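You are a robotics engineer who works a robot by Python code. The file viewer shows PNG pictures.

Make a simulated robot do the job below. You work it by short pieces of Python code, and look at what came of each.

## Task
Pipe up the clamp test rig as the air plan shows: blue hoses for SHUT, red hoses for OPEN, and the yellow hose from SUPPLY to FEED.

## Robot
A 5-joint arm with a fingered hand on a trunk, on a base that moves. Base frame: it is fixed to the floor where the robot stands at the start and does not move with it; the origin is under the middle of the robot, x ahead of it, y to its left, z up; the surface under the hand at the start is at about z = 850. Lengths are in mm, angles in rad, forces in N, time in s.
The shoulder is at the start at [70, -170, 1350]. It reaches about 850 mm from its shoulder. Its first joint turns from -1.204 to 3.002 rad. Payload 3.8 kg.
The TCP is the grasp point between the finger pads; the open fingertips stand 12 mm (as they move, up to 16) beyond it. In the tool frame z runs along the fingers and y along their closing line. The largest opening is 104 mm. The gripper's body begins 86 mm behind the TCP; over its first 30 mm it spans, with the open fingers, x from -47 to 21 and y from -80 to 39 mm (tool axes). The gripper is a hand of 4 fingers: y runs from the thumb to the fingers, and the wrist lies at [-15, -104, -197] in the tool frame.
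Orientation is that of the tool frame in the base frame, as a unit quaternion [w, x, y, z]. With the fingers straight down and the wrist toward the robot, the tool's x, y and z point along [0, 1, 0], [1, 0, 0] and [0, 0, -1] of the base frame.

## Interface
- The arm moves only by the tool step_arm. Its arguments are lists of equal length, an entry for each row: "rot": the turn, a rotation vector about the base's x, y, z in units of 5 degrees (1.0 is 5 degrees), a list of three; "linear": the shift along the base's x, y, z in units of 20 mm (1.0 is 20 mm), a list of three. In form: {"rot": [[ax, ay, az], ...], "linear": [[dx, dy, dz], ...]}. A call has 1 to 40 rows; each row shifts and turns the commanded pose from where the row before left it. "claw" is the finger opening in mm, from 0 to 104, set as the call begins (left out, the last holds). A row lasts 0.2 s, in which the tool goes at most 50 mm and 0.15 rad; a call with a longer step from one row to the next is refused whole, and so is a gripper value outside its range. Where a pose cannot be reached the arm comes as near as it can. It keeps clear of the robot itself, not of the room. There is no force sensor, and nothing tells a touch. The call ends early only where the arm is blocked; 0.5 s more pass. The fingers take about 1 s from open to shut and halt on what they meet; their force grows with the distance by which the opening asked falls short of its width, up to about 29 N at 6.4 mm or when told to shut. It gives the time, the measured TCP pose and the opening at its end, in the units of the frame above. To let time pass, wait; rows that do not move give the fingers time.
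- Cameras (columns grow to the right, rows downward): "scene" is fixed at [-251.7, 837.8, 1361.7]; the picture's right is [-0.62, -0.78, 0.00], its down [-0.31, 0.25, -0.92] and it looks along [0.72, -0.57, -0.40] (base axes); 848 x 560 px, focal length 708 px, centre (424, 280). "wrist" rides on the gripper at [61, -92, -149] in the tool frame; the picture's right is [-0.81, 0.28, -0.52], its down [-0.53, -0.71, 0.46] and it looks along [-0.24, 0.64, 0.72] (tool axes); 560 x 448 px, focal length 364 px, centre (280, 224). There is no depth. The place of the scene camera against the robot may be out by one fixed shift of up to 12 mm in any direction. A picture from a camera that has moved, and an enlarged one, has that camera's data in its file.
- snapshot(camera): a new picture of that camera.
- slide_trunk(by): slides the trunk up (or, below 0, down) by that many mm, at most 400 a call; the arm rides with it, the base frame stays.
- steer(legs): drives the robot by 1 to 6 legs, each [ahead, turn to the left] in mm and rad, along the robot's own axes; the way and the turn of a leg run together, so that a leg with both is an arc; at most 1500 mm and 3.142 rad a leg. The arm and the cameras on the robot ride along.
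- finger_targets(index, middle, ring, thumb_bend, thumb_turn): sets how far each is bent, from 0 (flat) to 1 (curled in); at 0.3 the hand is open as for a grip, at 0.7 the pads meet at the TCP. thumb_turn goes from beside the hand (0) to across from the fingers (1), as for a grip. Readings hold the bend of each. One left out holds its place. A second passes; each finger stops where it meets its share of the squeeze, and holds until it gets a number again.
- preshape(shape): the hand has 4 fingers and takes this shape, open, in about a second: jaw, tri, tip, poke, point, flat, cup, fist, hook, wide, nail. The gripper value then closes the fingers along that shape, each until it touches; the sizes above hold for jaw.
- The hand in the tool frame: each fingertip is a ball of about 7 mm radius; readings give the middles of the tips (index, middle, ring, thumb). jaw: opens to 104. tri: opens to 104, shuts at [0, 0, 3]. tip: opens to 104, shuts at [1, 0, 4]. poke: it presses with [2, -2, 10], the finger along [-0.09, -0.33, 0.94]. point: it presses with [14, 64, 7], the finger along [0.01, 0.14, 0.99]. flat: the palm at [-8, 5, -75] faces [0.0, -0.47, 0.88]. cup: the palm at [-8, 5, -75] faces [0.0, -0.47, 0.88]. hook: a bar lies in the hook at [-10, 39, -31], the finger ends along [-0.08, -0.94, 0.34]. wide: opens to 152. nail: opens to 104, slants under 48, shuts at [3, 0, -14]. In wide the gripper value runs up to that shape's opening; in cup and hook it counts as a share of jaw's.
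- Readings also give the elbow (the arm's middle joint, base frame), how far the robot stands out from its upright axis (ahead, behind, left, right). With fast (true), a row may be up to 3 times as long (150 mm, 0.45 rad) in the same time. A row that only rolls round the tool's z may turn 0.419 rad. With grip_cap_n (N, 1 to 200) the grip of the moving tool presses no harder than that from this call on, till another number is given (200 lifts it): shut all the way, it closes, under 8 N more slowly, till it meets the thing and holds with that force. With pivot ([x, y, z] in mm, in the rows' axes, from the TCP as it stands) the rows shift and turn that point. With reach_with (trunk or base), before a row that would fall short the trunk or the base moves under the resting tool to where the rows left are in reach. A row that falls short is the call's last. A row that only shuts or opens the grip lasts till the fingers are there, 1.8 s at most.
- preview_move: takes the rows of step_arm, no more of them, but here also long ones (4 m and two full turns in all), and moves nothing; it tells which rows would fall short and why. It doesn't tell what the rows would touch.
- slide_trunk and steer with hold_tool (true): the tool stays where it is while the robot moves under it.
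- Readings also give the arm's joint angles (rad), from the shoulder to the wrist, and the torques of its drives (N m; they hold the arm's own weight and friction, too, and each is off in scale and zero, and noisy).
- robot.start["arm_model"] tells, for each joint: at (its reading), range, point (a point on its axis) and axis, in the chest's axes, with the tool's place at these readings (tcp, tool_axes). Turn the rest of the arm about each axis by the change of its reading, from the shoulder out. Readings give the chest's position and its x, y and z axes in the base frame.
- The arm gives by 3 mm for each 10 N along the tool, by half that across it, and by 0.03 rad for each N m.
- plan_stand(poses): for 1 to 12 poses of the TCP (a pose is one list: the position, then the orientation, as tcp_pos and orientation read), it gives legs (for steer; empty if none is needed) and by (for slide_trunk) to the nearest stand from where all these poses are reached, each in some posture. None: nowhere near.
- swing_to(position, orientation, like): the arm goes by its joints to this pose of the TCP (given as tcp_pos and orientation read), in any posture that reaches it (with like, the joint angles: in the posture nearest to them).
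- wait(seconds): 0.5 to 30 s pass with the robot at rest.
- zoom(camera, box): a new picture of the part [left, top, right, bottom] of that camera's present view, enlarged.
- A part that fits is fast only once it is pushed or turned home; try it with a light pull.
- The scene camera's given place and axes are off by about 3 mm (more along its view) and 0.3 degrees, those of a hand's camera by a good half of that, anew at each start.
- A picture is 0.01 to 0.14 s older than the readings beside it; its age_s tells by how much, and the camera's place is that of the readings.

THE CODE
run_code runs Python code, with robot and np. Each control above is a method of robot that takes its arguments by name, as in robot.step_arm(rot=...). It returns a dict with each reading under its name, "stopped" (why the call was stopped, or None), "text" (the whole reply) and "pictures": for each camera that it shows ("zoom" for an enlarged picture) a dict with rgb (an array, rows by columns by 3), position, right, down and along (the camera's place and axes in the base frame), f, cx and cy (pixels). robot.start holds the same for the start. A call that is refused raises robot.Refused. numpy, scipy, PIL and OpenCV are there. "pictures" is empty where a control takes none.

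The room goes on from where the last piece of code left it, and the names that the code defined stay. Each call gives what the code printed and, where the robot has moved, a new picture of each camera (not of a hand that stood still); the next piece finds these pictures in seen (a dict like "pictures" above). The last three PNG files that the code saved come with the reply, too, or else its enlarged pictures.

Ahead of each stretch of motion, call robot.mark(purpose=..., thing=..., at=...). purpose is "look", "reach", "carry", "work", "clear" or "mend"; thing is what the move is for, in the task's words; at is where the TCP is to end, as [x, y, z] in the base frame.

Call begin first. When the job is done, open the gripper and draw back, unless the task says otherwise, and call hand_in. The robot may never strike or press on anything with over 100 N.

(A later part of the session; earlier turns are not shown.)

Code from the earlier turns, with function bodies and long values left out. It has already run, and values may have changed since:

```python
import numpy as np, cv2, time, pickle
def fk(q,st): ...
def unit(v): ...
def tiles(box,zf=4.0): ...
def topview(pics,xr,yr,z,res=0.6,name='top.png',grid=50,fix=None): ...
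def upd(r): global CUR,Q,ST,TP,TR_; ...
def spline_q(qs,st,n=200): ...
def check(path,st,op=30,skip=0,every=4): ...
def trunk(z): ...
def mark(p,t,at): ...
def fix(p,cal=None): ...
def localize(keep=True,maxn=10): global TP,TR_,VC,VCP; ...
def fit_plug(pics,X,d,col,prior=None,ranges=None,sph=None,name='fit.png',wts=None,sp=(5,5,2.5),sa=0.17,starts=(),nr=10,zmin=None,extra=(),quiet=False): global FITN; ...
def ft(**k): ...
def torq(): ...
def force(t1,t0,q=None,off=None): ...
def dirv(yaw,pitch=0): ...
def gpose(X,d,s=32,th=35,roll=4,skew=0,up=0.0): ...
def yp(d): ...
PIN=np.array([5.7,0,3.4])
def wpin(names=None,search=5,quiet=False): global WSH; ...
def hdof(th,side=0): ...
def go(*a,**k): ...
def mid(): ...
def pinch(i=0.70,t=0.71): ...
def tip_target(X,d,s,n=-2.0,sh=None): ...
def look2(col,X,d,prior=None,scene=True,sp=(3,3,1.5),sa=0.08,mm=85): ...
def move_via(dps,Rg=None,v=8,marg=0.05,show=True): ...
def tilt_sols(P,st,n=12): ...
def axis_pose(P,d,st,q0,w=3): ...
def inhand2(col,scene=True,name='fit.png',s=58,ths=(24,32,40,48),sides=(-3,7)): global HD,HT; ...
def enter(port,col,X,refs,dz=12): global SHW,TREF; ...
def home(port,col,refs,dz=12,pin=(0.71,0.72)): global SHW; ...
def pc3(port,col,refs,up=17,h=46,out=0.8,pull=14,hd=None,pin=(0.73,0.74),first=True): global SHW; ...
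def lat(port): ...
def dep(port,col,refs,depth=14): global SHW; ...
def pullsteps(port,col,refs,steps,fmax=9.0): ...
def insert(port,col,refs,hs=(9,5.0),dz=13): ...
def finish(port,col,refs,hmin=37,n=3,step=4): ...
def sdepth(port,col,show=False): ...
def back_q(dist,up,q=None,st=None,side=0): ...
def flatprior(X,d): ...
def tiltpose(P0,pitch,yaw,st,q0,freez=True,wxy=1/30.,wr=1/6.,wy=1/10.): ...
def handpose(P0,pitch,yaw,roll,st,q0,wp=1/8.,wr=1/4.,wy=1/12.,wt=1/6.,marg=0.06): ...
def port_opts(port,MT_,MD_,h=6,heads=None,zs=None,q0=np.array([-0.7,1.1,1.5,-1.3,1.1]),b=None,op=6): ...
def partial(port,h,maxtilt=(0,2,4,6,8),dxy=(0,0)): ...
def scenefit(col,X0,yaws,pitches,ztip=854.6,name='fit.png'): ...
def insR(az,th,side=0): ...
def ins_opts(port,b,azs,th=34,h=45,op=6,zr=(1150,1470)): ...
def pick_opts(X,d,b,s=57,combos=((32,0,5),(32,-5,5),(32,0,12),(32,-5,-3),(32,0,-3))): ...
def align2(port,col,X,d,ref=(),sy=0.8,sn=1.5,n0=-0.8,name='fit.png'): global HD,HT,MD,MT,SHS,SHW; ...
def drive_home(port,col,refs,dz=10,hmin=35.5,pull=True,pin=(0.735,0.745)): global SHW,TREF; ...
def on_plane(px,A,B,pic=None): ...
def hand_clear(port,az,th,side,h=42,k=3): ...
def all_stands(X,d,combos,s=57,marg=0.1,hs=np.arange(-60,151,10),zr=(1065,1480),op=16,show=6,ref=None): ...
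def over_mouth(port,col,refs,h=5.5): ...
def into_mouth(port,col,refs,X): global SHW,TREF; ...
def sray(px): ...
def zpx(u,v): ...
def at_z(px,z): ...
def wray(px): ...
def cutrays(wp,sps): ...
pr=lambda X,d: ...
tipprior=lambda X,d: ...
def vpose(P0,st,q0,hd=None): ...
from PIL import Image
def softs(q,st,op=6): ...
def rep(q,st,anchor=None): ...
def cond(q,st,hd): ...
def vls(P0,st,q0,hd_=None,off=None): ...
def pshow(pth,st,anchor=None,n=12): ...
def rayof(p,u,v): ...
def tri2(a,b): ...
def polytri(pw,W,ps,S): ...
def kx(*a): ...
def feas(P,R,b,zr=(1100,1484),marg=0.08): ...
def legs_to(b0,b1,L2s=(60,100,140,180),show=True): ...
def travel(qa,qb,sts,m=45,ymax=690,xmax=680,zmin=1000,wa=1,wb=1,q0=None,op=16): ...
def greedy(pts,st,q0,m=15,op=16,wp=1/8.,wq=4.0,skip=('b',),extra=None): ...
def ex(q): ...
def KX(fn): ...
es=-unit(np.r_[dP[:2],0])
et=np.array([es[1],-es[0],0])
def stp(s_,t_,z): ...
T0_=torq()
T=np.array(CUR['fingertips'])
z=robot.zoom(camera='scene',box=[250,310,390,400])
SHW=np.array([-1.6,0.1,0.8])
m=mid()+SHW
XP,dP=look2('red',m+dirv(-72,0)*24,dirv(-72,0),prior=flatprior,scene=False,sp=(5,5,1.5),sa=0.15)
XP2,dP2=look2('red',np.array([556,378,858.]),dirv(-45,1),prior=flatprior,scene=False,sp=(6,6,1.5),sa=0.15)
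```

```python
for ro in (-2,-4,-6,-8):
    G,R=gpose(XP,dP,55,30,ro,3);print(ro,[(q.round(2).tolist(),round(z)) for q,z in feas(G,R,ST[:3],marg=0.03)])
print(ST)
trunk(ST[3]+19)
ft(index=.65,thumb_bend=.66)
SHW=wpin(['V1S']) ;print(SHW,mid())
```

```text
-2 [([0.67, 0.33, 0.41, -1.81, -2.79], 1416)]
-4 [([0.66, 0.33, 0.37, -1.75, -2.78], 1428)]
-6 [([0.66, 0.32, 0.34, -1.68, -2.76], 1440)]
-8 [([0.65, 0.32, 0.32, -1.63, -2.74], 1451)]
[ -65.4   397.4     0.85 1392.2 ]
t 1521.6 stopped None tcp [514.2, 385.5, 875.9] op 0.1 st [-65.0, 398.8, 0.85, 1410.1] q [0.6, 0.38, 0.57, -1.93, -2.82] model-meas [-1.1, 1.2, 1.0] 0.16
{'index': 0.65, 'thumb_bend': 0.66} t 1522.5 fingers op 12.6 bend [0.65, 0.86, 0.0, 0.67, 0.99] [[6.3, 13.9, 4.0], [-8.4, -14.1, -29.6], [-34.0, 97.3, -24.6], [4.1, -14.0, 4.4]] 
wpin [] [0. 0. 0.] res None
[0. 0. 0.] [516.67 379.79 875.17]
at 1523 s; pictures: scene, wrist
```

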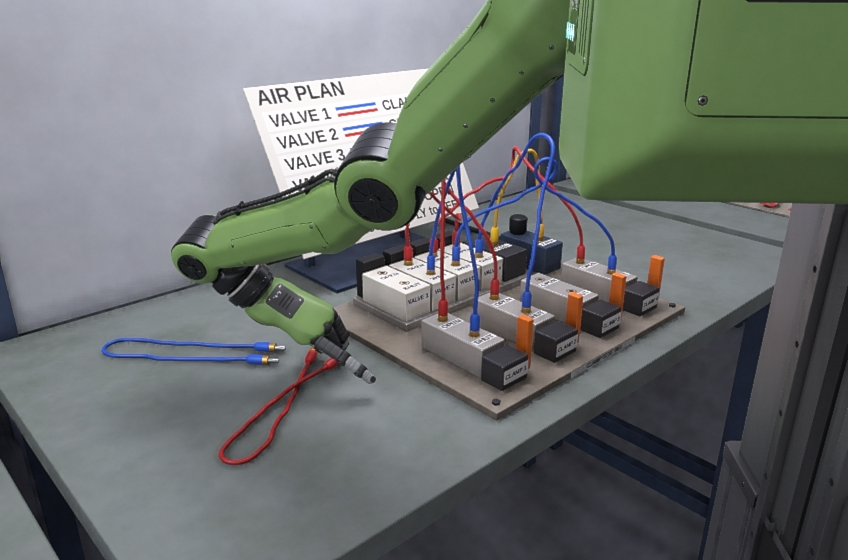

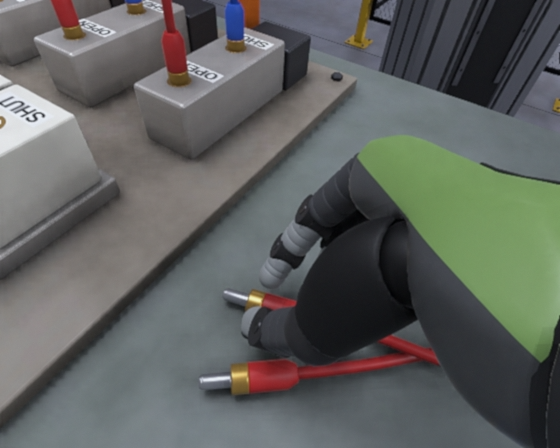

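```python
SHW=np.array([-1.6,0.1,1.0])
XP,dP=look2('red',XP,dP,prior=flatprior,scene=False,sp=(5,5,1.5),sa=0.15)
trunk(ST[3]+12) if False else None
dp=tip_target(XP,dP,55,-1.5,SHW);print(dp,mid(),mid()+SHW)
G,R=gpose(XP,dP,55,30,-3,3)
m=mid()+SHW;tg=XP-dP*55;tg[2]=858.3;dp=tg-m;print(dp)
move_via([np.r_[dp[:2]*0.8,-3],np.r_[dp[:2],dp[2]*0.55],dp],Rg=R,v=6)
print(force(torq(),T0_)[0],mid()+SHW)
XP,dP=look2('red',XP,dP,prior=flatprior,scene=False,sp=(5,5,1.5),sa=0.15)
```

```text
fit n [37] err 0.08 tip [518.4, 354.3, 857.2] yaw -70.3 pitch -1.9
  theta 31.0 side 1.7 {'i': [24.6, 7.9, 18.6], 'm': [55.4, -19.2, 39.8], 'r': [71.4, 92.7, 22.4], 't': [27.1, -19.9, 17.2]} op 12.6
[-15.21  26.15 -18.57] [516.67 379.79 875.17] [515.07 379.89 876.17]
[-15.16  26.12 -17.87]
err [ 0.4 -0.4  0.2] [ 0.78  0.34  0.19 -1.72 -2.73] [('rtip', 'table', -2.3), ('itip', 'table', 0.1)]
[ 1.6 -1.5  2.7] [498.19 407.89 860.97]
fit n [47] err 0.12 tip [519.0, 353.1, 857.3] yaw -69.1 pitch -0.4
  theta 28.9 side -4.3 {'i': [58.2, 13.5, 3.1], 'm': [84.7, -16.5, 25.3], 'r': [113.0, 93.1, 8.5], 't': [59.0, -14.0, 3.3]} op 11.7
at 1525 s; pictures: scene, wrist, 3470_zoom.png, 3472_zoom.png
```

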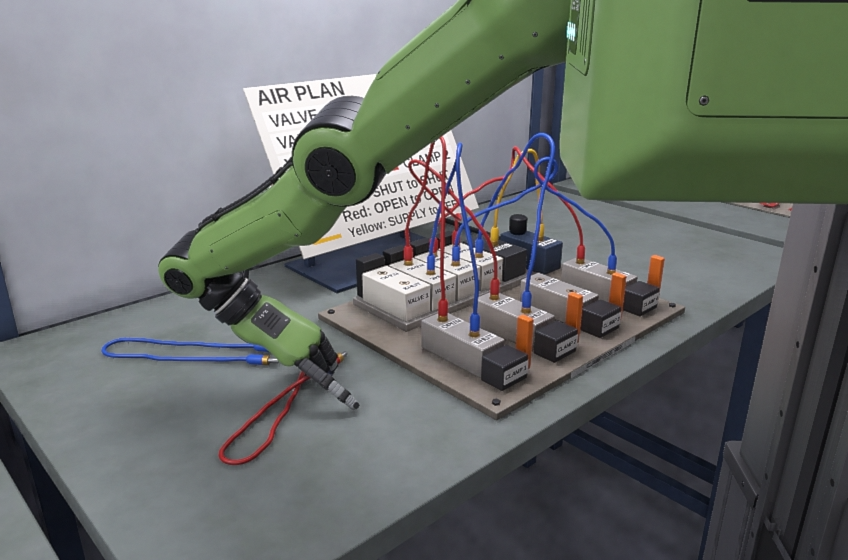

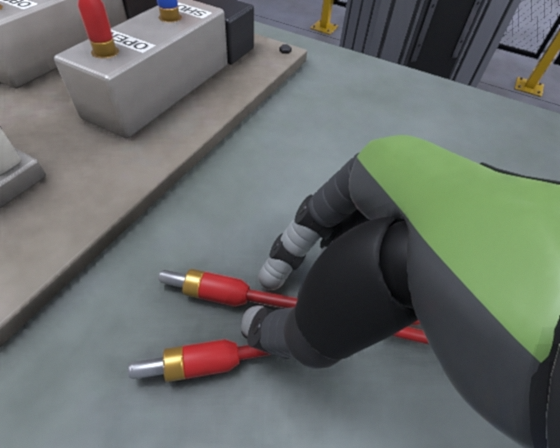

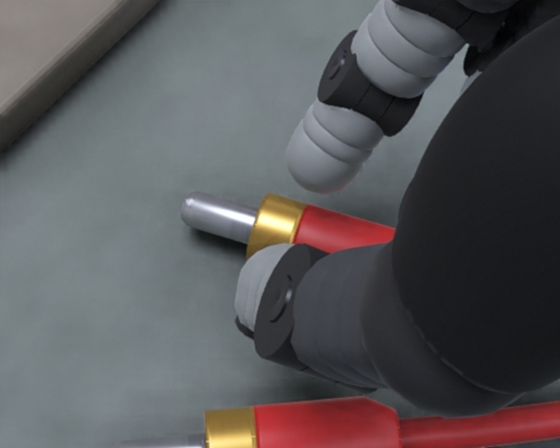

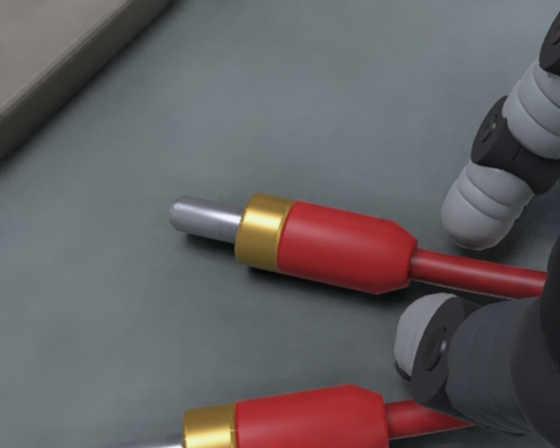

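```python
move_via([np.r_[dP[:2]*3.2,-1]],v=4)
T1_=torq();trunk(ST[3]-3.5);print(force(torq(),T1_)[0],force(torq(),T0_)[0],mid()+SHW)
XP,dP=look2('red',XP,dP,prior=flatprior,scene=False,sp=(5,5,1.5),sa=0.15)
print(pinch(.71,.72))
XP,dP=look2('red',XP,dP,prior=flatprior,scene=False,sp=(5,5,1.5),sa=0.15)
```

```text
err [-0.1  0.1 -0. ] [ 0.77  0.34  0.21 -1.73 -2.74] [('rtip', 'table', -2.5), ('itip', 'table', -0.1)]
t 1526.6 stopped None tcp [498.9, 412.0, 858.8] op 11.1 st [-67.7, 397.7, 0.85, 1407.4] q [0.78, 0.34, 0.2, -1.73, -2.74] model-meas [-1.0, -1.4, -0.5] 0.17
[ 0.3 -0.4  6.1] [ 1.3 -3.5 13.3] [499.25 405.51 860.22]
fit n [47] err 0.13 tip [518.8, 352.8, 857.6] yaw -68.6 pitch 0.6
  theta 28.0 side -5.2 {'i': [55.8, 11.9, 2.9], 'm': [83.0, -17.7, 25.0], 'r': [113.2, 91.4, 8.6], 't': [56.6, -14.2, 3.5]} op 11.1
{'index': 0.71, 'thumb_bend': 0.72, 'thumb_turn': 0.965} t 1527.9 fingers op 1.7 bend [0.65, 0.85, 0.0, 0.73, 1.0] [[5.3, 10.5, 5.3], [-10.1, -12.9, -28.6], [-34.0, 97.3, -24.6], [3.3, -6.3, 3.3]] 
   pinch op 1.6 apart 16.2
False
fit n [58] err 0.12 tip [522.8, 353.9, 858.8] yaw -61.1 pitch 4.3
  theta 24.7 side -12.7 {'i': [57.0, 5.0, 3.7], 'm': [78.9, -24.2, 29.4], 'r': [122.7, 78.9, 15.8], 't': [56.2, -11.0, 6.3]} op 1.6
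at 1529 s; pictures: scene, wrist, 3476_zoom.png, 3479_zoom.png
```

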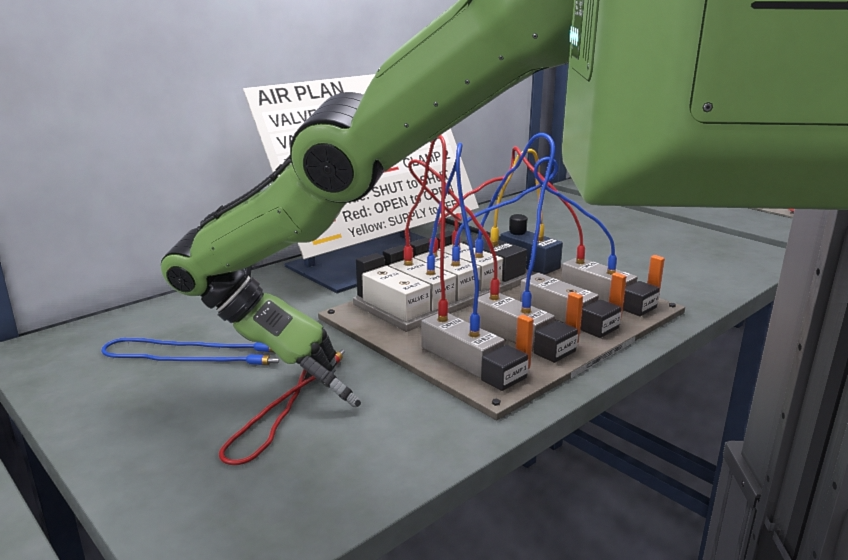

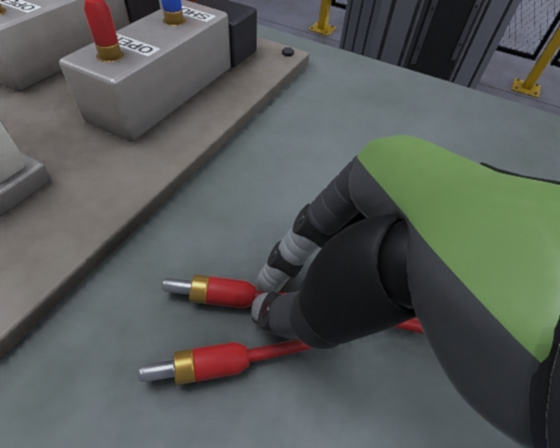

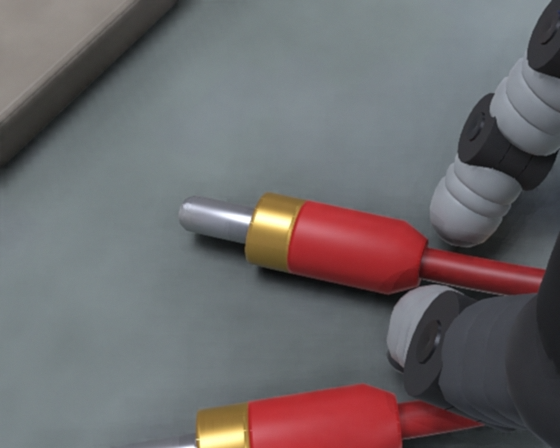

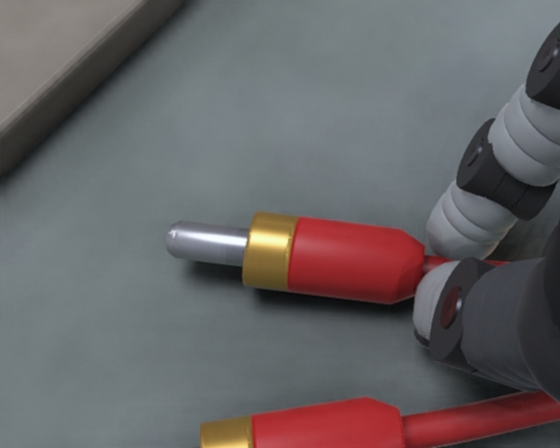

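```python
mark('mend','red hose plug, grip anew',XP-dP*55)
trunk(ST[3]+5);ft(index=.655,thumb_bend=.665)
print(force(torq(),T0_)[0],mid()+SHW)
SHW=np.array([-1.6,0.1,-1.5])
XP,dP=look2('red',XP,dP,prior=flatprior,scene=False,sp=(5,5,1.5),sa=0.15)
T=np.array(CUR['fingertips']);print([(TP+TR_@T[i]+SHW).round(1) for i in (0,3,2)],Q.round(2))
```

```text
t 1529.4 stopped None tcp [499.8, 408.3, 861.5] op 2.0 st [-67.5, 398.2, 0.85, 1410.7] q [0.78, 0.35, 0.2, -1.73, -2.74] model-meas [-0.6, 0.2, 0.4] 0.12
{'index': 0.655, 'thumb_bend': 0.665} t 1531.0 fingers op 16.0 bend [0.63, 0.86, 0.0, 0.67, 0.99] [[3.1, 17.2, 3.2], [-8.7, -13.8, -30.6], [-34.0, 97.3, -24.6], [5.1, -14.0, 3.1]] 
[ 0.3 -4.2  5.5] [498.24 403.76 860.6 ]
fit n [47] err 0.06 tip [521.4, 355.6, 857.0] yaw -67.1 pitch -2.0
  theta 30.5 side -6.4 {'i': [56.0, 18.0, -1.2], 'm': [79.7, -15.8, 21.9], 'r': [110.7, 92.5, 3.9], 't': [50.9, -12.8, -0.1]} op 16.0
[array([483.1, 400.2, 856.9]), array([513.4, 407.3, 859.3]), array([393.1, 421.4, 860.6])] [ 0.78  0.34  0.19 -1.73 -2.74]
at 1531 s; pictures: scene, wrist, 3483_zoom.png
```

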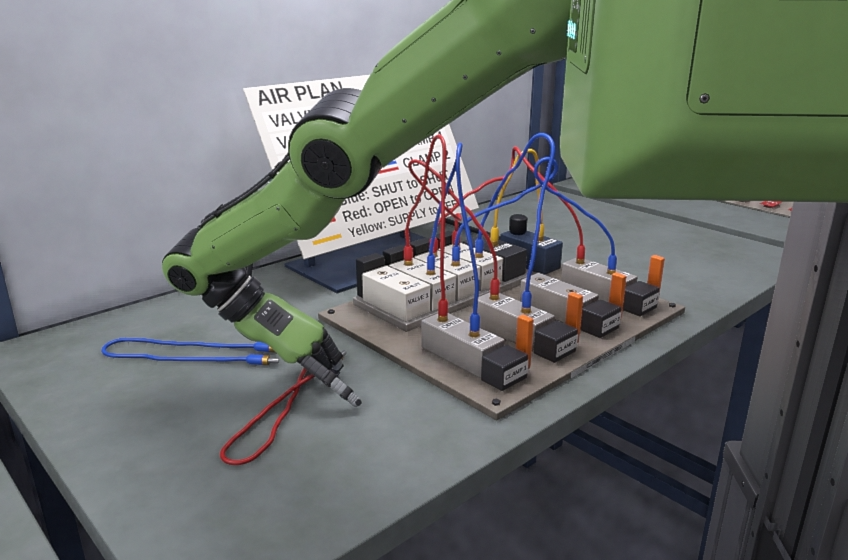

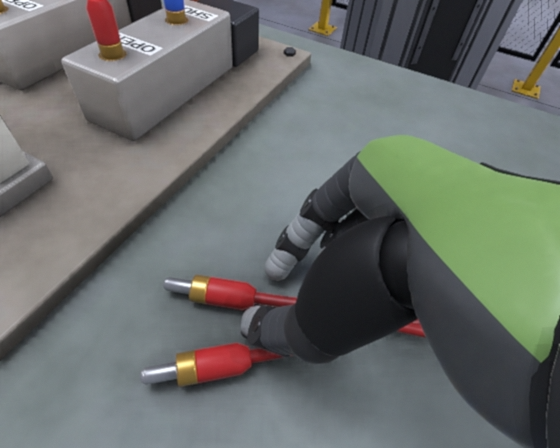

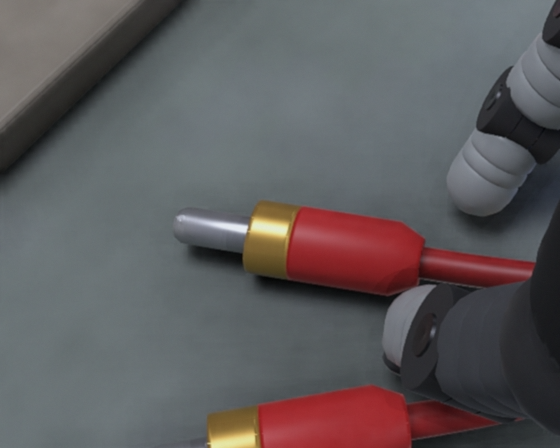

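```python
es=-unit(np.r_[dP[:2],0]);et=np.array([es[1],-es[0],0])
move_via([es*1.5+et*0.8+[0,0,1.8]],v=4);print(force(torq(),T0_)[0],CUR['fingertips'])
print(pinch(.71,.72));print(force(torq(),T0_)[0])
XP,dP=look2('red',XP,dP,prior=flatprior,scene=False,sp=(5,5,1.5),sa=0.15)
```

```text
err [ 0.1 -0.1  0. ] [ 0.78  0.34  0.2  -1.74 -2.74] [('rtip', 'table', 0.8), ('itip', 'table', 3.4)]
[ 2.2 -3.1  0. ] [[4.0, 12.0, 2.4], [-8.7, -13.8, -30.6], [-34.0, 97.3, -24.6], [4.3, -13.8, 3.4]]
{'index': 0.71, 'thumb_bend': 0.72, 'thumb_turn': 0.965} t 1532.9 fingers op 1.4 bend [0.7, 0.86, 0.0, 0.69, 0.99] [[6.3, 6.5, 2.8], [-8.7, -13.8, -30.6], [-34.0, 97.3, -24.6], [4.6, -10.3, 2.5]] 
   pinch op 1.4 apart 16.9
False
[ 1.7 -2.4  0. ]
fit n [56] err 0.1 tip [524.8, 352.7, 857.1] yaw -69.7 pitch -2.1
  theta 30.4 side -3.7 {'i': [57.6, 9.6, 1.1], 'm': [86.1, -12.6, 22.3], 'r': [112.0, 97.0, 4.3], 't': [58.1, -7.3, 0.5]} op 1.4
at 1533 s; pictures: scene, wrist, 3488_zoom.png
```

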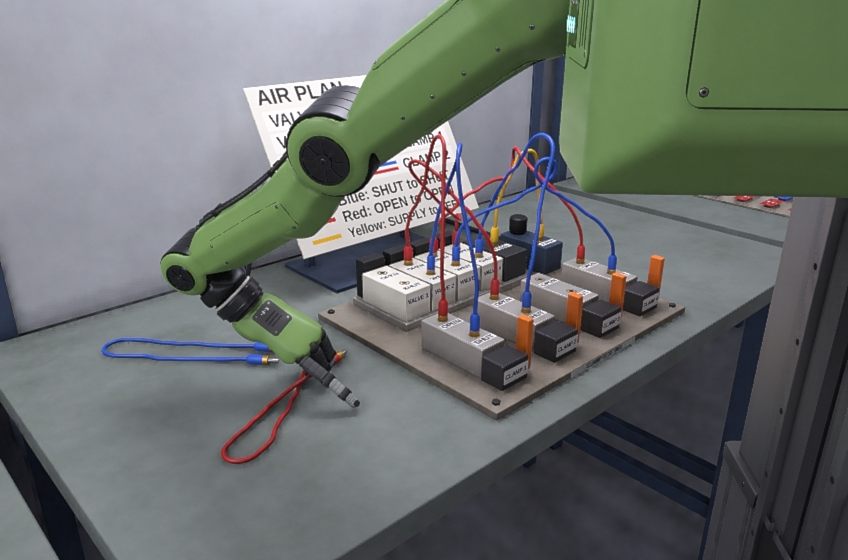

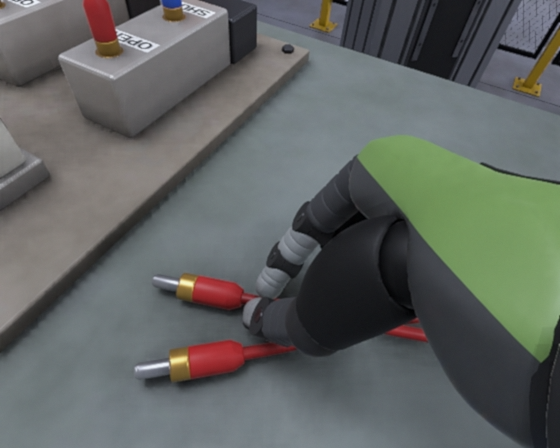

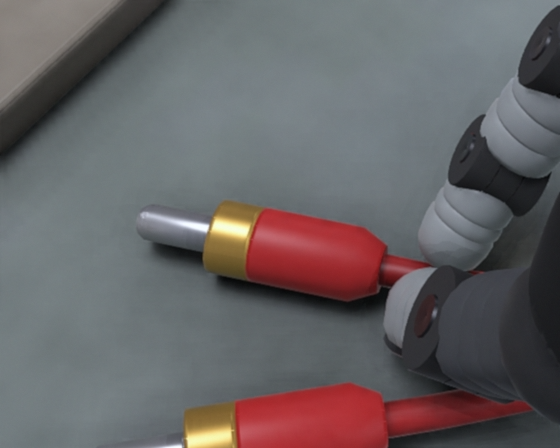

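```python
t,R,_,_=fk(Q,ST);print(yp(R[:,0]),(t+R@PIN).round())
for z in (1410,1380,1350):
  for P0 in ([480,400,905.],[480,400,885.]):
    print(z,end=' ');q=handpose(np.array(P0),45,-72,-3,np.r_[ST[:3],z],Q,wp=1/2.)
print('forward');
for z in (1410,1440):
    print(z,end=' ');q=handpose(np.array([490,390,890.]),5,-72,-3,np.r_[ST[:3],z],Q,wp=1/2.)
```

```text
(-75, 28) [503. 405. 862.]
1410 [ 0.78  0.33  0.27 -1.95 -2.43] [480. 400. 905.] x (-89, 42) z (-84, -48) roll -3.0
1410 [ 0.68  0.32  0.41 -1.95 -2.48] [480. 400. 885.] x (-86, 39) z (-78, -51) roll -4.0
1380 [ 0.9   0.36  0.09 -1.95 -2.36] [480. 400. 905.] x (-94, 44) z (-90, -46) roll -2.0
1380 [ 0.82  0.34  0.21 -1.95 -2.41] [480. 400. 885.] x (-91, 43) z (-86, -47) roll -2.0
1350 [ 0.93  0.37  0.09 -1.95 -1.91] [483. 401. 901.] x (-133, 52) z (-94, -32) roll -19.0
1350 [ 0.91  0.36  0.09 -1.95 -2.21] [481. 400. 884.] x (-106, 48) z (-91, -41) roll -8.0
forward
1410 [ 0.85  0.38  0.09 -1.85 -2.94] [491. 390. 890.] x (-66, 23) z (-91, -65) roll 9.0
1440 [ 0.81  0.36  0.09 -1.73 -2.94] [490. 390. 890.] x (-65, 22) z (-81, -67) roll 6.0
at 1533 s; pictures: none, as the robot has not moved
```

```python
mark('reach','red hose plug, hook the hose with the ring finger',[478,402,898])
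qa=handpose(np.array([497,404,880.]),33,-78,-3,ST,Q,wp=1/2.);qb=handpose(np.array([476,402,898.]),42,-84,-3,ST,qa,wp=1/2.)
p=spline_q([Q,qa,qb],ST);print(check(p,ST,op=4));go(p,v=8,w=0.05,acc=4,v1=3,quiet=True)
ft(ring=.55)
z=robot.zoom(camera='scene',box=[230,300,390,420]);Image.fromarray(z['pictures']['zoom']['rgb']).save('z2.png')
print(inhand2('red',scene=True,name=None))
```

```text
[ 0.74  0.34  0.3  -1.84 -2.62] [497. 404. 880.] x (-80, 33) z (-73, -57) roll -3.0
[ 0.73  0.32  0.33 -1.95 -2.44] [476. 402. 898.] x (-88, 41) z (-81, -49) roll -3.0
path: min clear (0.5, 'rtip', 'table') at 0.0 self 130 z 862.0 897.0 len 46.0
(np.float64(0.45986893855433664), np.float64(130.16198689928154))
{'ring': 0.55} t 1536.9 fingers op 1.1 bend [0.7, 0.86, 0.37, 0.69, 0.99] [[6.3, 6.5, 2.8], [-8.7, -13.8, -30.6], [-28.8, 48.2, 4.0], [4.7, -8.8, 3.1]] 
t 1536.9 n [54, 48] tip [485.6, 341.0, 896.1] yaw/pitch -80 3.1 | theta 38.4 side -5.7 op 1.1 s/y/deep {'i': [61.2, 5.4, -4.8], 'm': [91.5, -16.5, -23.5], 'r': [91.9, 42.4, 21.0], 't': [60.7, -9.9, -4.8]}
(array([485.64, 340.99, 896.06]), array([ 0.18, -0.98,  0.05]))
at 1537 s; pictures: scene, wrist, z2.png
```

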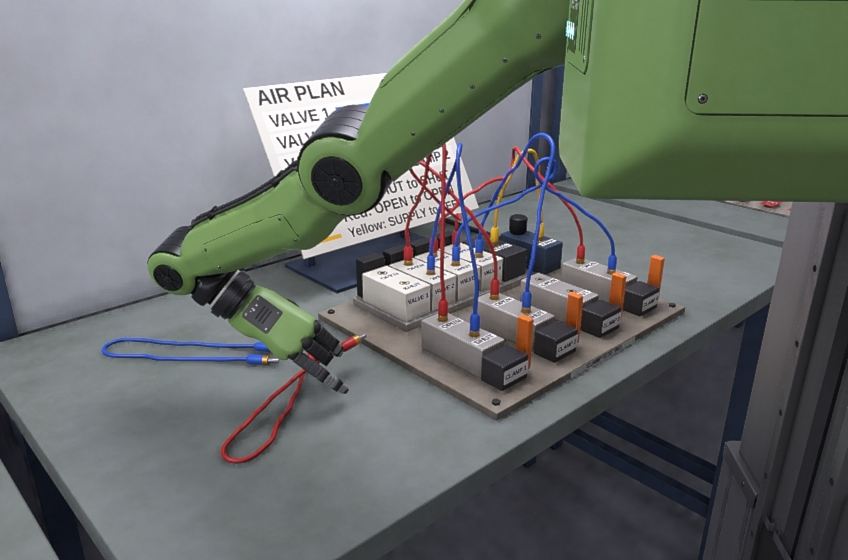

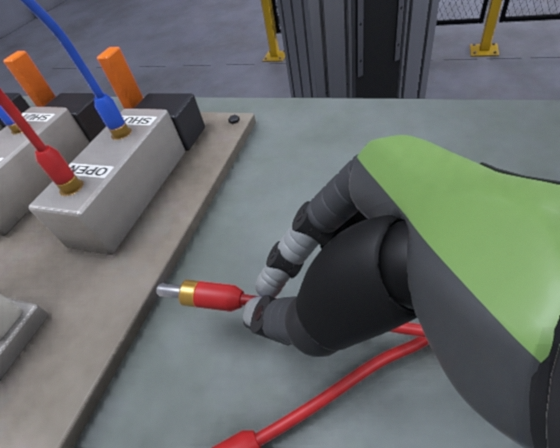

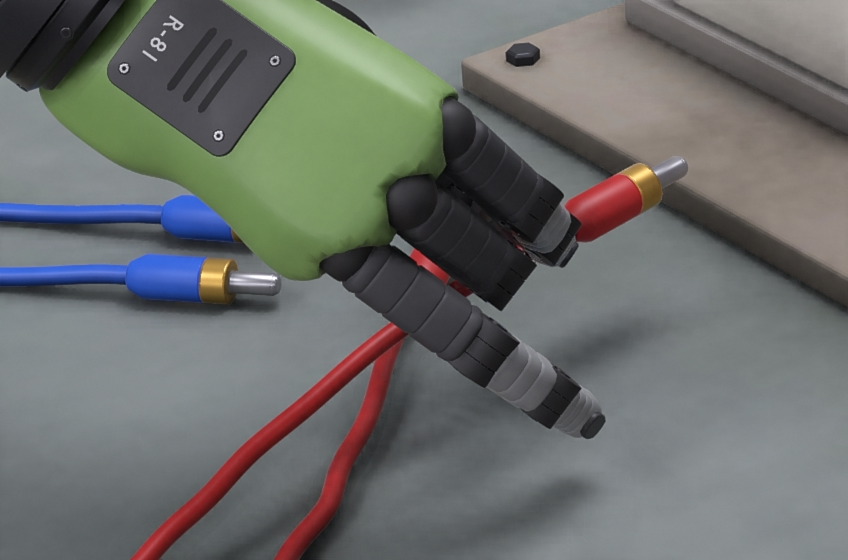

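```python
ft(ring=.6);trunk(ST[3]-12);print(inhand2('red',scene=True,name=None))
ft(ring=.7);ft(ring=.775)
print(inhand2('red',scene=True,name=None))
z=robot.zoom(camera='scene',box=[230,300,390,420]);Image.fromarray(z['pictures']['zoom']['rgb']).save('z2.png')
```

```text
{'ring': 0.6} t 1537.8 fingers op 1.2 bend [0.7, 0.86, 0.6, 0.69, 0.99] [[6.3, 6.5, 2.8], [-8.7, -13.8, -30.6], [-27.0, 19.1, 0.4], [4.7, -8.8, 3.1]] 
t 1538.7 stopped None tcp [474.7, 407.0, 883.1] op 1.2 st [-65.6, 399.6, 0.85, 1402.6] q [0.73, 0.32, 0.33, -1.94, -2.44] model-meas [0.2, 1.3, 1.6] 0.05
t 1538.7 n [55, 28] tip [486.2, 340.7, 878.6] yaw/pitch -80 -0.9 | theta 42.2 side -5.0 op 1.2 s/y/deep {'i': [61.4, 7.3, -5.0], 'm': [93.0, -14.5, -21.6], 'r': [88.6, 15.8, 16.4], 't': [61.0, -8.1, -5.0]}
(array([486.24, 340.75, 878.59]), array([ 0.17, -0.99, -0.02]))
{'ring': 0.7} t 1539.6 fingers op 1.1 bend [0.7, 0.86, 0.7, 0.69, 0.99] [[6.3, 6.5, 2.8], [-8.7, -13.8, -30.6], [-27.9, 7.8, 0.3], [4.7, -8.8, 3.1]] 
{'ring': 0.775} t 1540.5 fingers op 1.1 bend [0.7, 0.86, 0.76, 0.69, 0.99] [[6.3, 6.5, 2.8], [-9.0, -14.2, -31.3], [-25.6, -4.6, -11.3], [4.7, -8.8, 3.1]] 
t 1540.5 n [61, 25] tip [482.3, 339.0, 872.8] yaw/pitch -81 0.2 | theta 41.0 side -3.8 op 1.1 s/y/deep {'i': [62.4, 4.5, -12.0], 'm': [94.8, -17.0, -29.6], 'r': [94.9, -9.5, -2.9], 't': [62.4, -10.8, -12.0]}
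(array([482.25, 338.99, 872.8 ]), array([ 0.15, -0.99,  0.  ]))
at 1541 s; pictures: scene, wrist, z2.png
```

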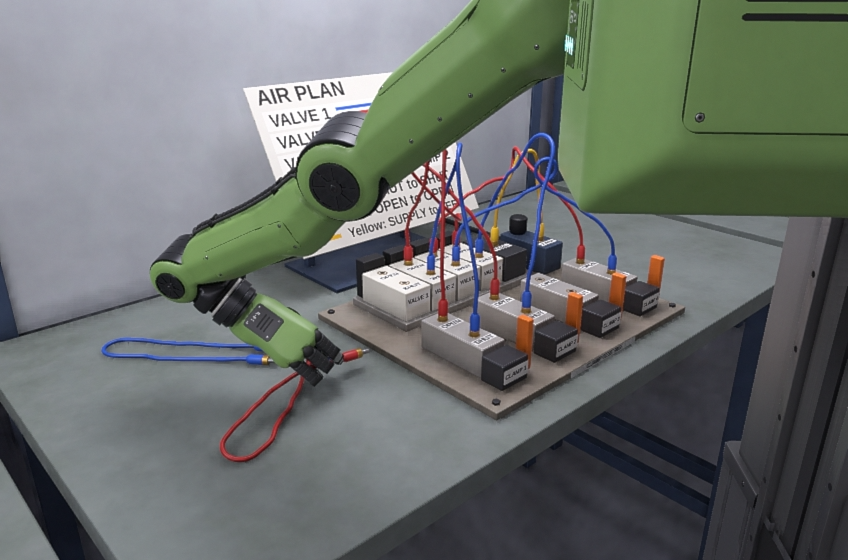

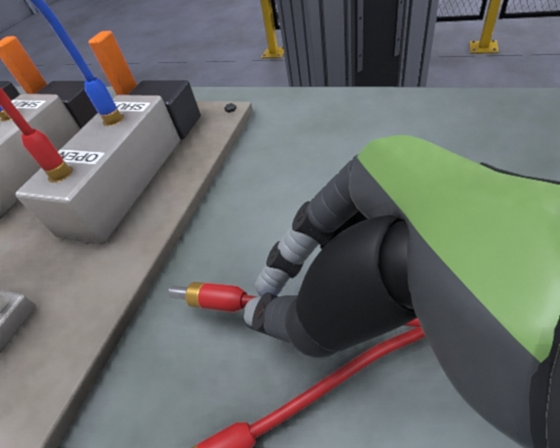

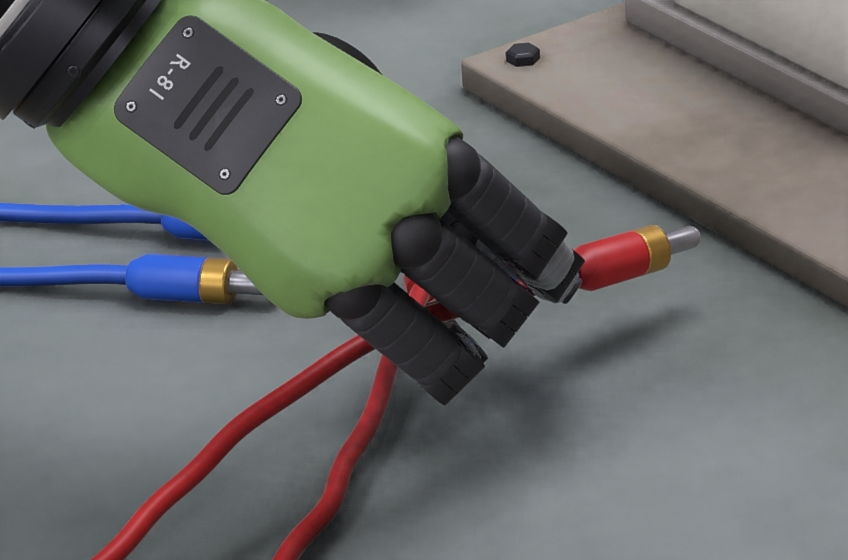

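```python
X,d=inhand2('red',scene=True,name='fit.png',s=61,ths=(46,52,58));
qa=handpose(np.array([486,400,884.]),24,-68,0,ST,Q,wp=1/2.,wt=1/3.)
p=spline_q([Q,qa],ST);print(check(p,ST,op=4));pshow(p,ST,n=3)
```

```text
t 1540.5 n [60, 23] tip [482.3, 339.0, 872.8] yaw/pitch -81 0.3 | theta 40.9 side -3.8 op 1.1 s/y/deep {'i': [62.4, 4.5, -12.0], 'm': [94.8, -17.0, -29.6], 'r': [94.9, -9.6, -2.9], 't': [62.4, -10.9, -12.0]}
[ 0.85  0.36  0.09 -1.85 -2.83] [486. 400. 884.] x (-70, 27) z (-88, -62) roll 7.0
path: min clear (17.0, 'rtip', 'table') at 0.0 self 130 z 884.0 885.0 len 10.0
(np.float64(16.996838413269074), np.float64(130.38911396272357))
[0.73, 0.32, 0.33, -1.94, -2.44] roll -3 ([476, 402, 886], 'plug', (-81, 0)) tip [484, 346, 886] {} [('rtip', 'table', 17)] 
[0.77, 0.33, 0.25, -1.91, -2.57] roll 1 ([481, 401, 885], 'plug', (-78, -4)) tip [493, 345, 880] {} [('rtip', 'table', 18)] 
[0.81, 0.35, 0.17, -1.88, -2.7] roll 4 ([484, 400, 884], 'plug', (-75, -9)) tip [499, 346, 875] {} [('rtip', 'table', 20)] 
[0.85, 0.36, 0.1, -1.85, -2.83] roll 7 ([486, 400, 884], 'plug', (-72, -14)) tip [504, 348, 870] {} [('rtip', 'table', 22)] 
[0.85, 0.36, 0.09, -1.85, -2.83] roll 7 ([486, 400, 884], 'plug', (-72, -15)) tip [504, 348, 869] {} [('rtip', 'table', 22)]
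at 1541 s; pictures: fit.png
```

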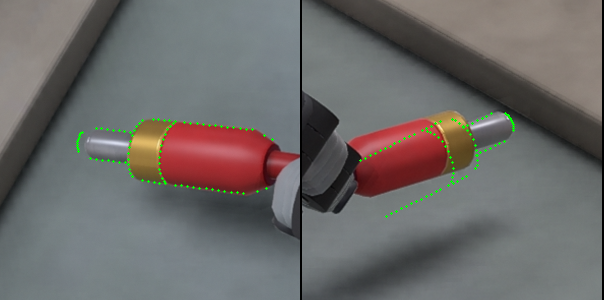

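```python
qa=handpose(np.array([486,401,880.]),26,-70,0,ST,Q,wp=1/1.,wt=1/3.)
p=spline_q([Q,qa],ST);go(p,v=6,w=0.05,acc=4,v1=3,quiet=True)
SHW=np.array([-1.6,0.1,-1.0]);m=mid()+SHW;best=[]
for th in (44,50,56):
    d=TR_@hdof(th,-2);X,d=look2('red',m+d*61+[0,0,-4],d,prior=None,scene=True,sp=(4,4,4),sa=0.15);best.append((sum(FITN),X,d))
best.sort(key=lambda a:-a[0]);X,d=best[0][1:];print(X,yp(d),m,CUR['opening'])
```

```text
[ 0.74  0.34  0.32 -1.95 -2.8 ] [486. 401. 880.] x (-69, 29) z (-84, -61) roll 6.0
fit n [56, 34] err 0.14 tip [496.3, 345.2, 853.5] yaw -77.9 pitch -20.9
  theta 50.3 side 2.8 {'i': [60.4, 7.6, 3.8], 'm': [97.4, -11.3, 13.8], 'r': [92.1, -2.0, -11.7], 't': [61.9, -7.6, 2.4]} op 1.1
fit n [49, 32] err 0.18 tip [496.2, 345.1, 853.5] yaw -78.2 pitch -20.9
  theta 50.3 side 3.0 {'i': [60.4, 7.8, 3.9], 'm': [97.5, -11.0, 13.8], 'r': [92.2, -1.7, -11.7], 't': [62.0, -7.5, 2.4]} op 1.1
fit n [56, 30] err 0.13 tip [496.3, 345.3, 853.5] yaw -77.9 pitch -20.9
  theta 50.4 side 2.7 {'i': [60.4, 7.6, 3.8], 'm': [97.3, -11.3, 13.8], 'r': [92.1, -2.0, -11.7], 't': [61.9, -7.6, 2.4]} op 1.1
[496.29 345.19 853.54] (-78, -21) [484.96 400.09 878.26] 1.1
at 1543 s; pictures: scene, wrist, 3516_zoom.png, 3517_zoom.png, 3518_zoom.png
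```

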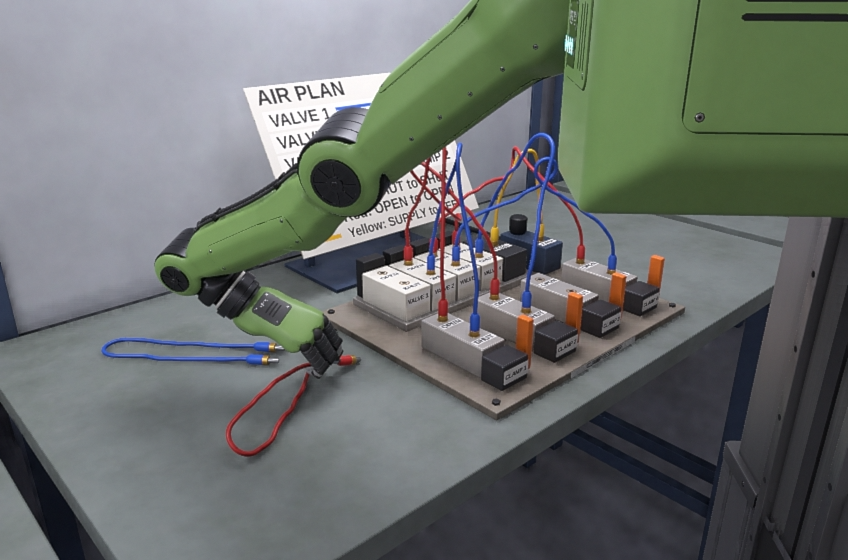

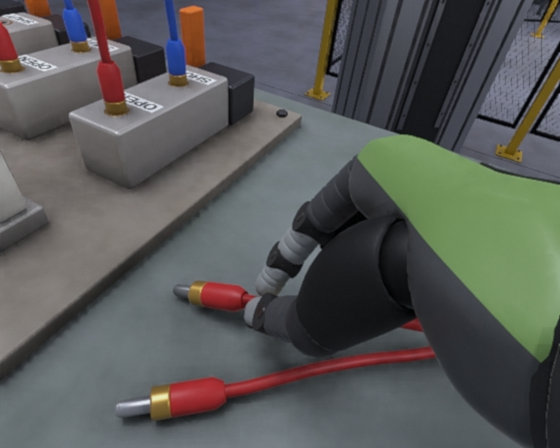

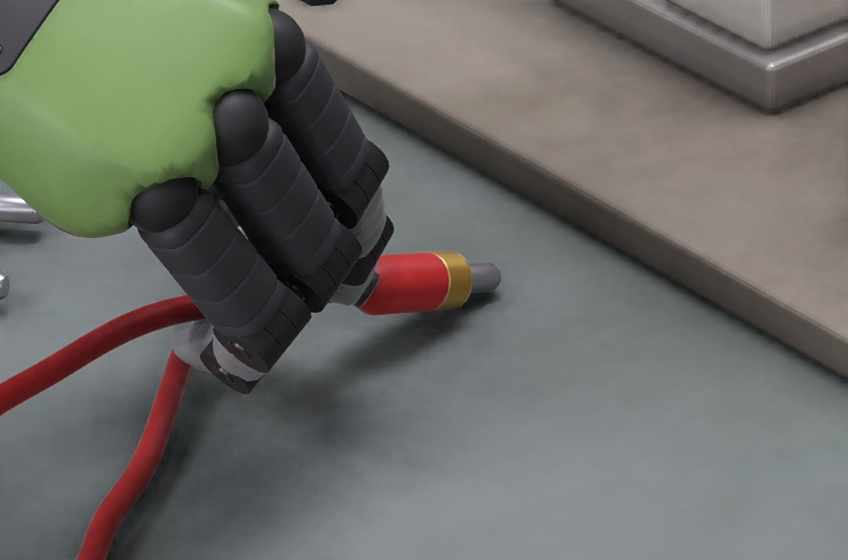

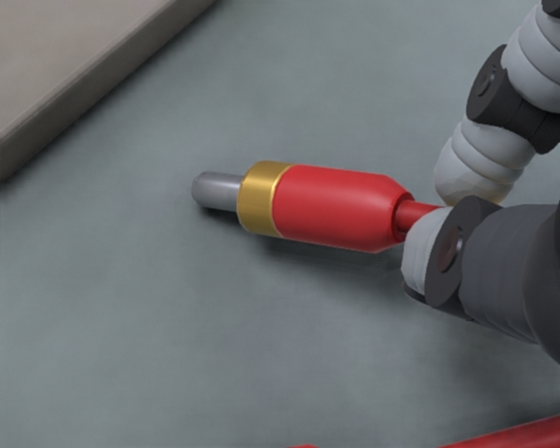

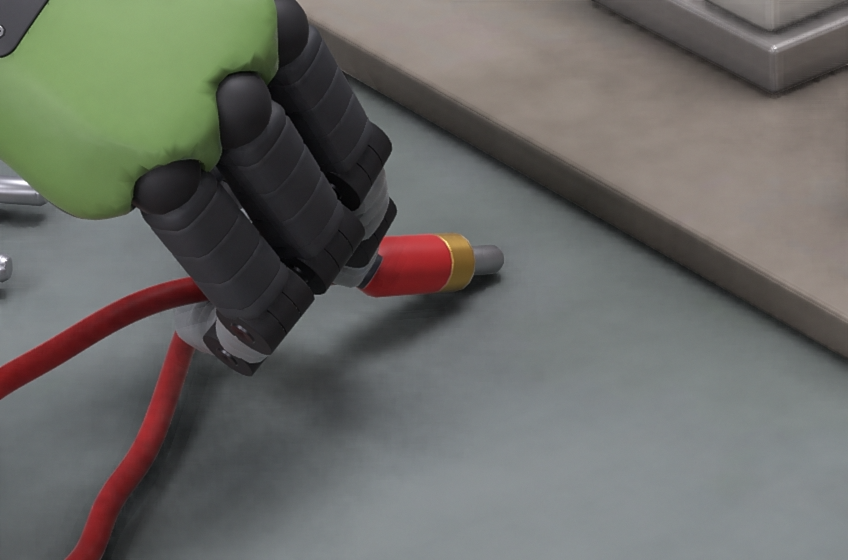

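```python
T0_=torq();ft(index=.655,thumb_bend=.665)
move_via([np.r_[unit(d[:2])*3.0,-9.5]],v=4);print(force(torq(),T0_)[0])
X,d=look2('red',X,unit(d+[0,0,0.1]),prior=tipprior,scene=True,sp=(4,4,2),sa=0.15)
```

```text
{'index': 0.655, 'thumb_bend': 0.665} t 1543.5 fingers op 12.9 bend [0.64, 0.87, 0.76, 0.66, 0.99] [[6.2, 13.9, 4.2], [-8.8, -15.2, -31.1], [-25.9, -4.5, -12.1], [4.8, -13.5, 2.6]] 
err [-0.9  0.7 -0.1] [ 0.75  0.35  0.27 -1.89 -2.8 ] [('rtip', 'table', 8.6), ('ttip', 'table', 11.1)]
[-0.2 -0.5  0.6]
fit n [55, 11] err 0.15 tip [505.6, 343.6, 854.1] yaw -72.5 pitch -9.5
  theta 38.1 side -1.0 {'i': [58.2, 18.7, 5.4], 'm': [91.3, -11.0, 23.9], 'r': [93.2, -0.3, -1.6], 't': [59.9, -8.8, 5.8]} op 12.9
at 1544 s; pictures: scene, wrist, 3522_zoom.png, 3523_zoom.png
```

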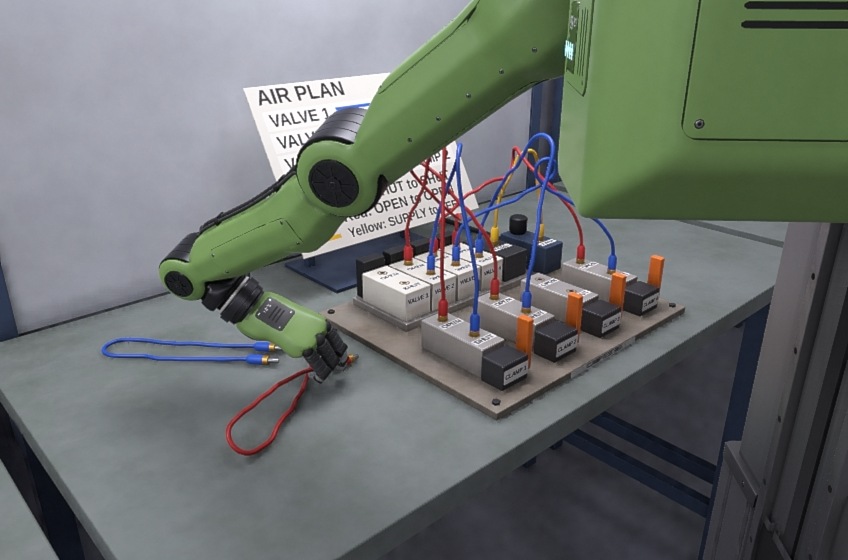

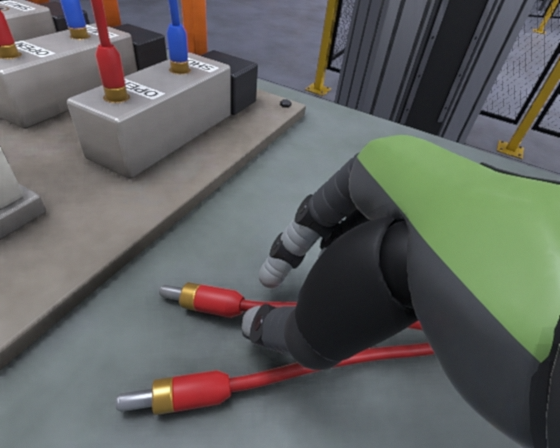

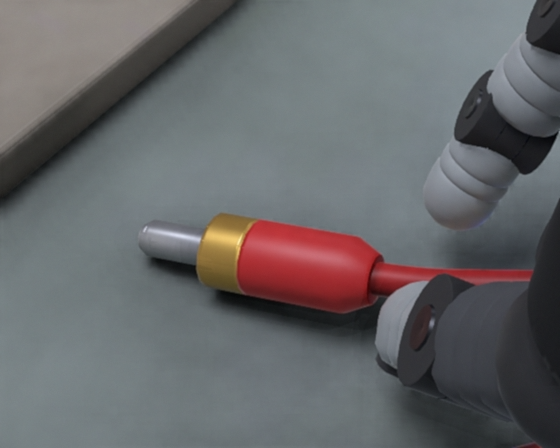

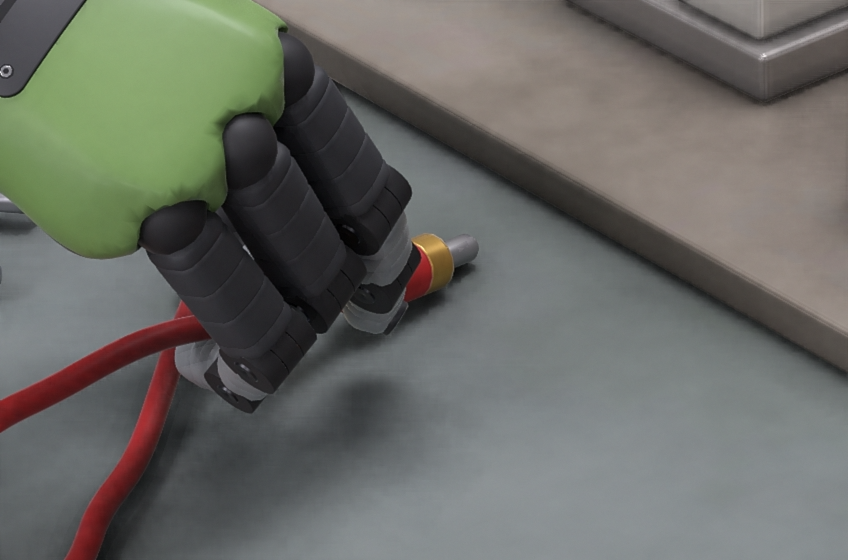

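```python
es=-unit(np.r_[d[:2],0]);et=np.array([es[1],-es[0],0])
ft(ring=.795)
move_via([-es*2.5+et*2.5+[0,0,-7]],v=4);print(force(torq(),T0_)[0],mid()+SHW)
X,d=look2('red',X,d,prior=tipprior,scene=False,sp=(4,4,2),sa=0.15)
```

```text
{'ring': 0.795} t 1545.2 fingers op 13.3 bend [0.64, 0.87, 0.78, 0.65, 0.99] [[6.2, 13.9, 4.2], [-8.7, -14.8, -32.4], [-24.7, -7.6, -14.8], [4.8, -13.5, 2.6]] 
err [-1.   0.9 -0.3] [ 0.76  0.35  0.24 -1.85 -2.81] [('rtip', 'table', 2.1), ('ttip', 'table', 4.4)]
[-0.4 -0.4  0.5] [486.95 394.79 861.26]
fit n [53] err 0.1 tip [506.1, 338.6, 854.1] yaw -74.0 pitch 0.7
  theta 27.1 side 1.8 {'i': [57.7, 17.1, 7.3], 'm': [88.6, -10.6, 33.1], 'r': [94.6, -3.2, 10.1], 't': [60.6, -10.2, 8.1]} op 13.2
at 1547 s; pictures: scene, wrist, 3527_zoom.png
```

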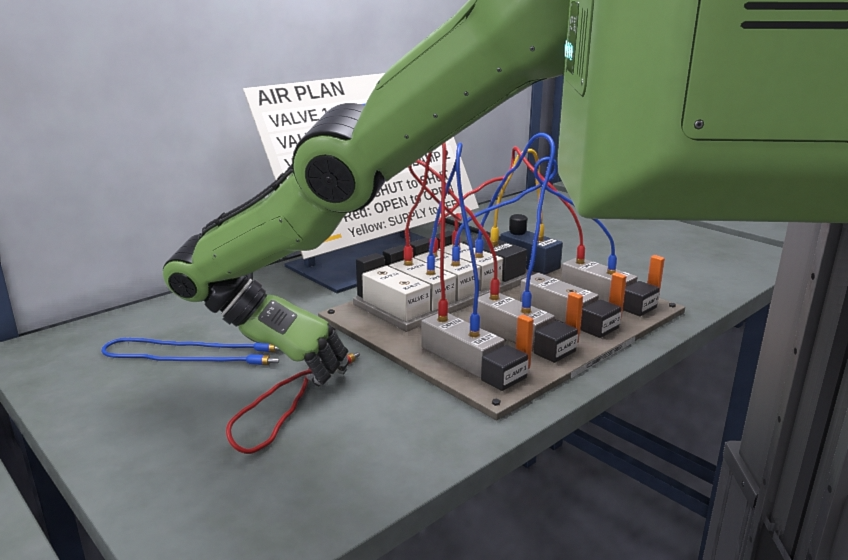

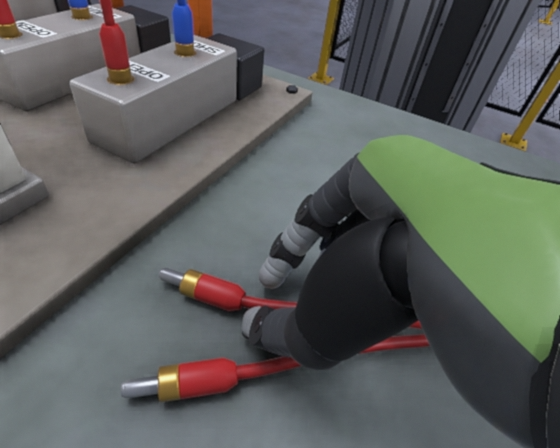

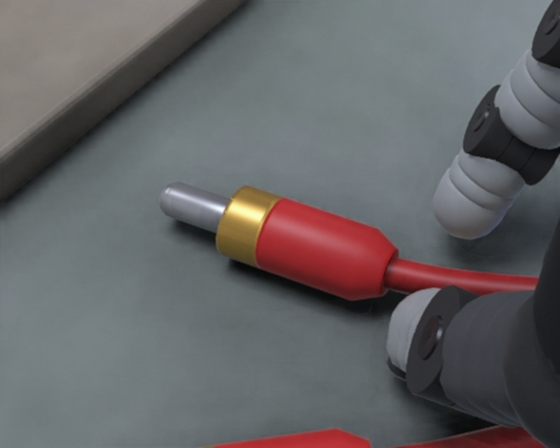

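```python
move_via([[0,0,-2.3]],v=3);print(force(torq(),T0_)[0],mid()+SHW)
X,d=look2('red',X+[0,0,4],d,prior=flatprior,scene=False,sp=(4,4,4),sa=0.15)
print(pinch(.71,.72))
X,d=look2('red',X,d,prior=flatprior,scene=False,sp=(4,4,4),sa=0.15)
```

```text
err [-0.2  0.2 -0.1] [ 0.76  0.35  0.22 -1.84 -2.81] [('rtip', 'table', -0.2), ('ttip', 'table', 1.9)]
[ 0.7 -0.1  3.4] [489.33 395.34 860.52]
fit n [56] err 0.13 tip [505.6, 342.5, 856.5] yaw -76.8 pitch -3.1
  theta 31.2 side 4.8 {'i': [53.1, 17.5, 0.7], 'm': [87.1, -8.4, 24.3], 'r': [91.1, -0.9, 0.9], 't': [57.4, -9.9, 0.9]} op 12.8
{'index': 0.71, 'thumb_bend': 0.72, 'thumb_turn': 0.965} t 1550.0 fingers op 3.0 bend [0.68, 0.87, 0.78, 0.69, 0.98] [[6.1, 9.3, 4.3], [-8.7, -14.8, -32.4], [-24.7, -7.6, -14.8], [7.0, -7.5, 2.7]] 
   pinch op 3.0 apart 16.9
True
fit n [62] err 0.1 tip [501.4, 338.8, 857.1] yaw -77.6 pitch -1.2
  theta 29.3 side 5.8 {'i': [57.3, 9.0, 0.6], 'm': [90.4, -11.8, 25.4], 'r': [95.0, -4.1, 2.2], 't': [59.0, -7.7, 2.5]} op 3.0
at 1551 s; pictures: scene, wrist, 3530_zoom.png, 3533_zoom.png
```

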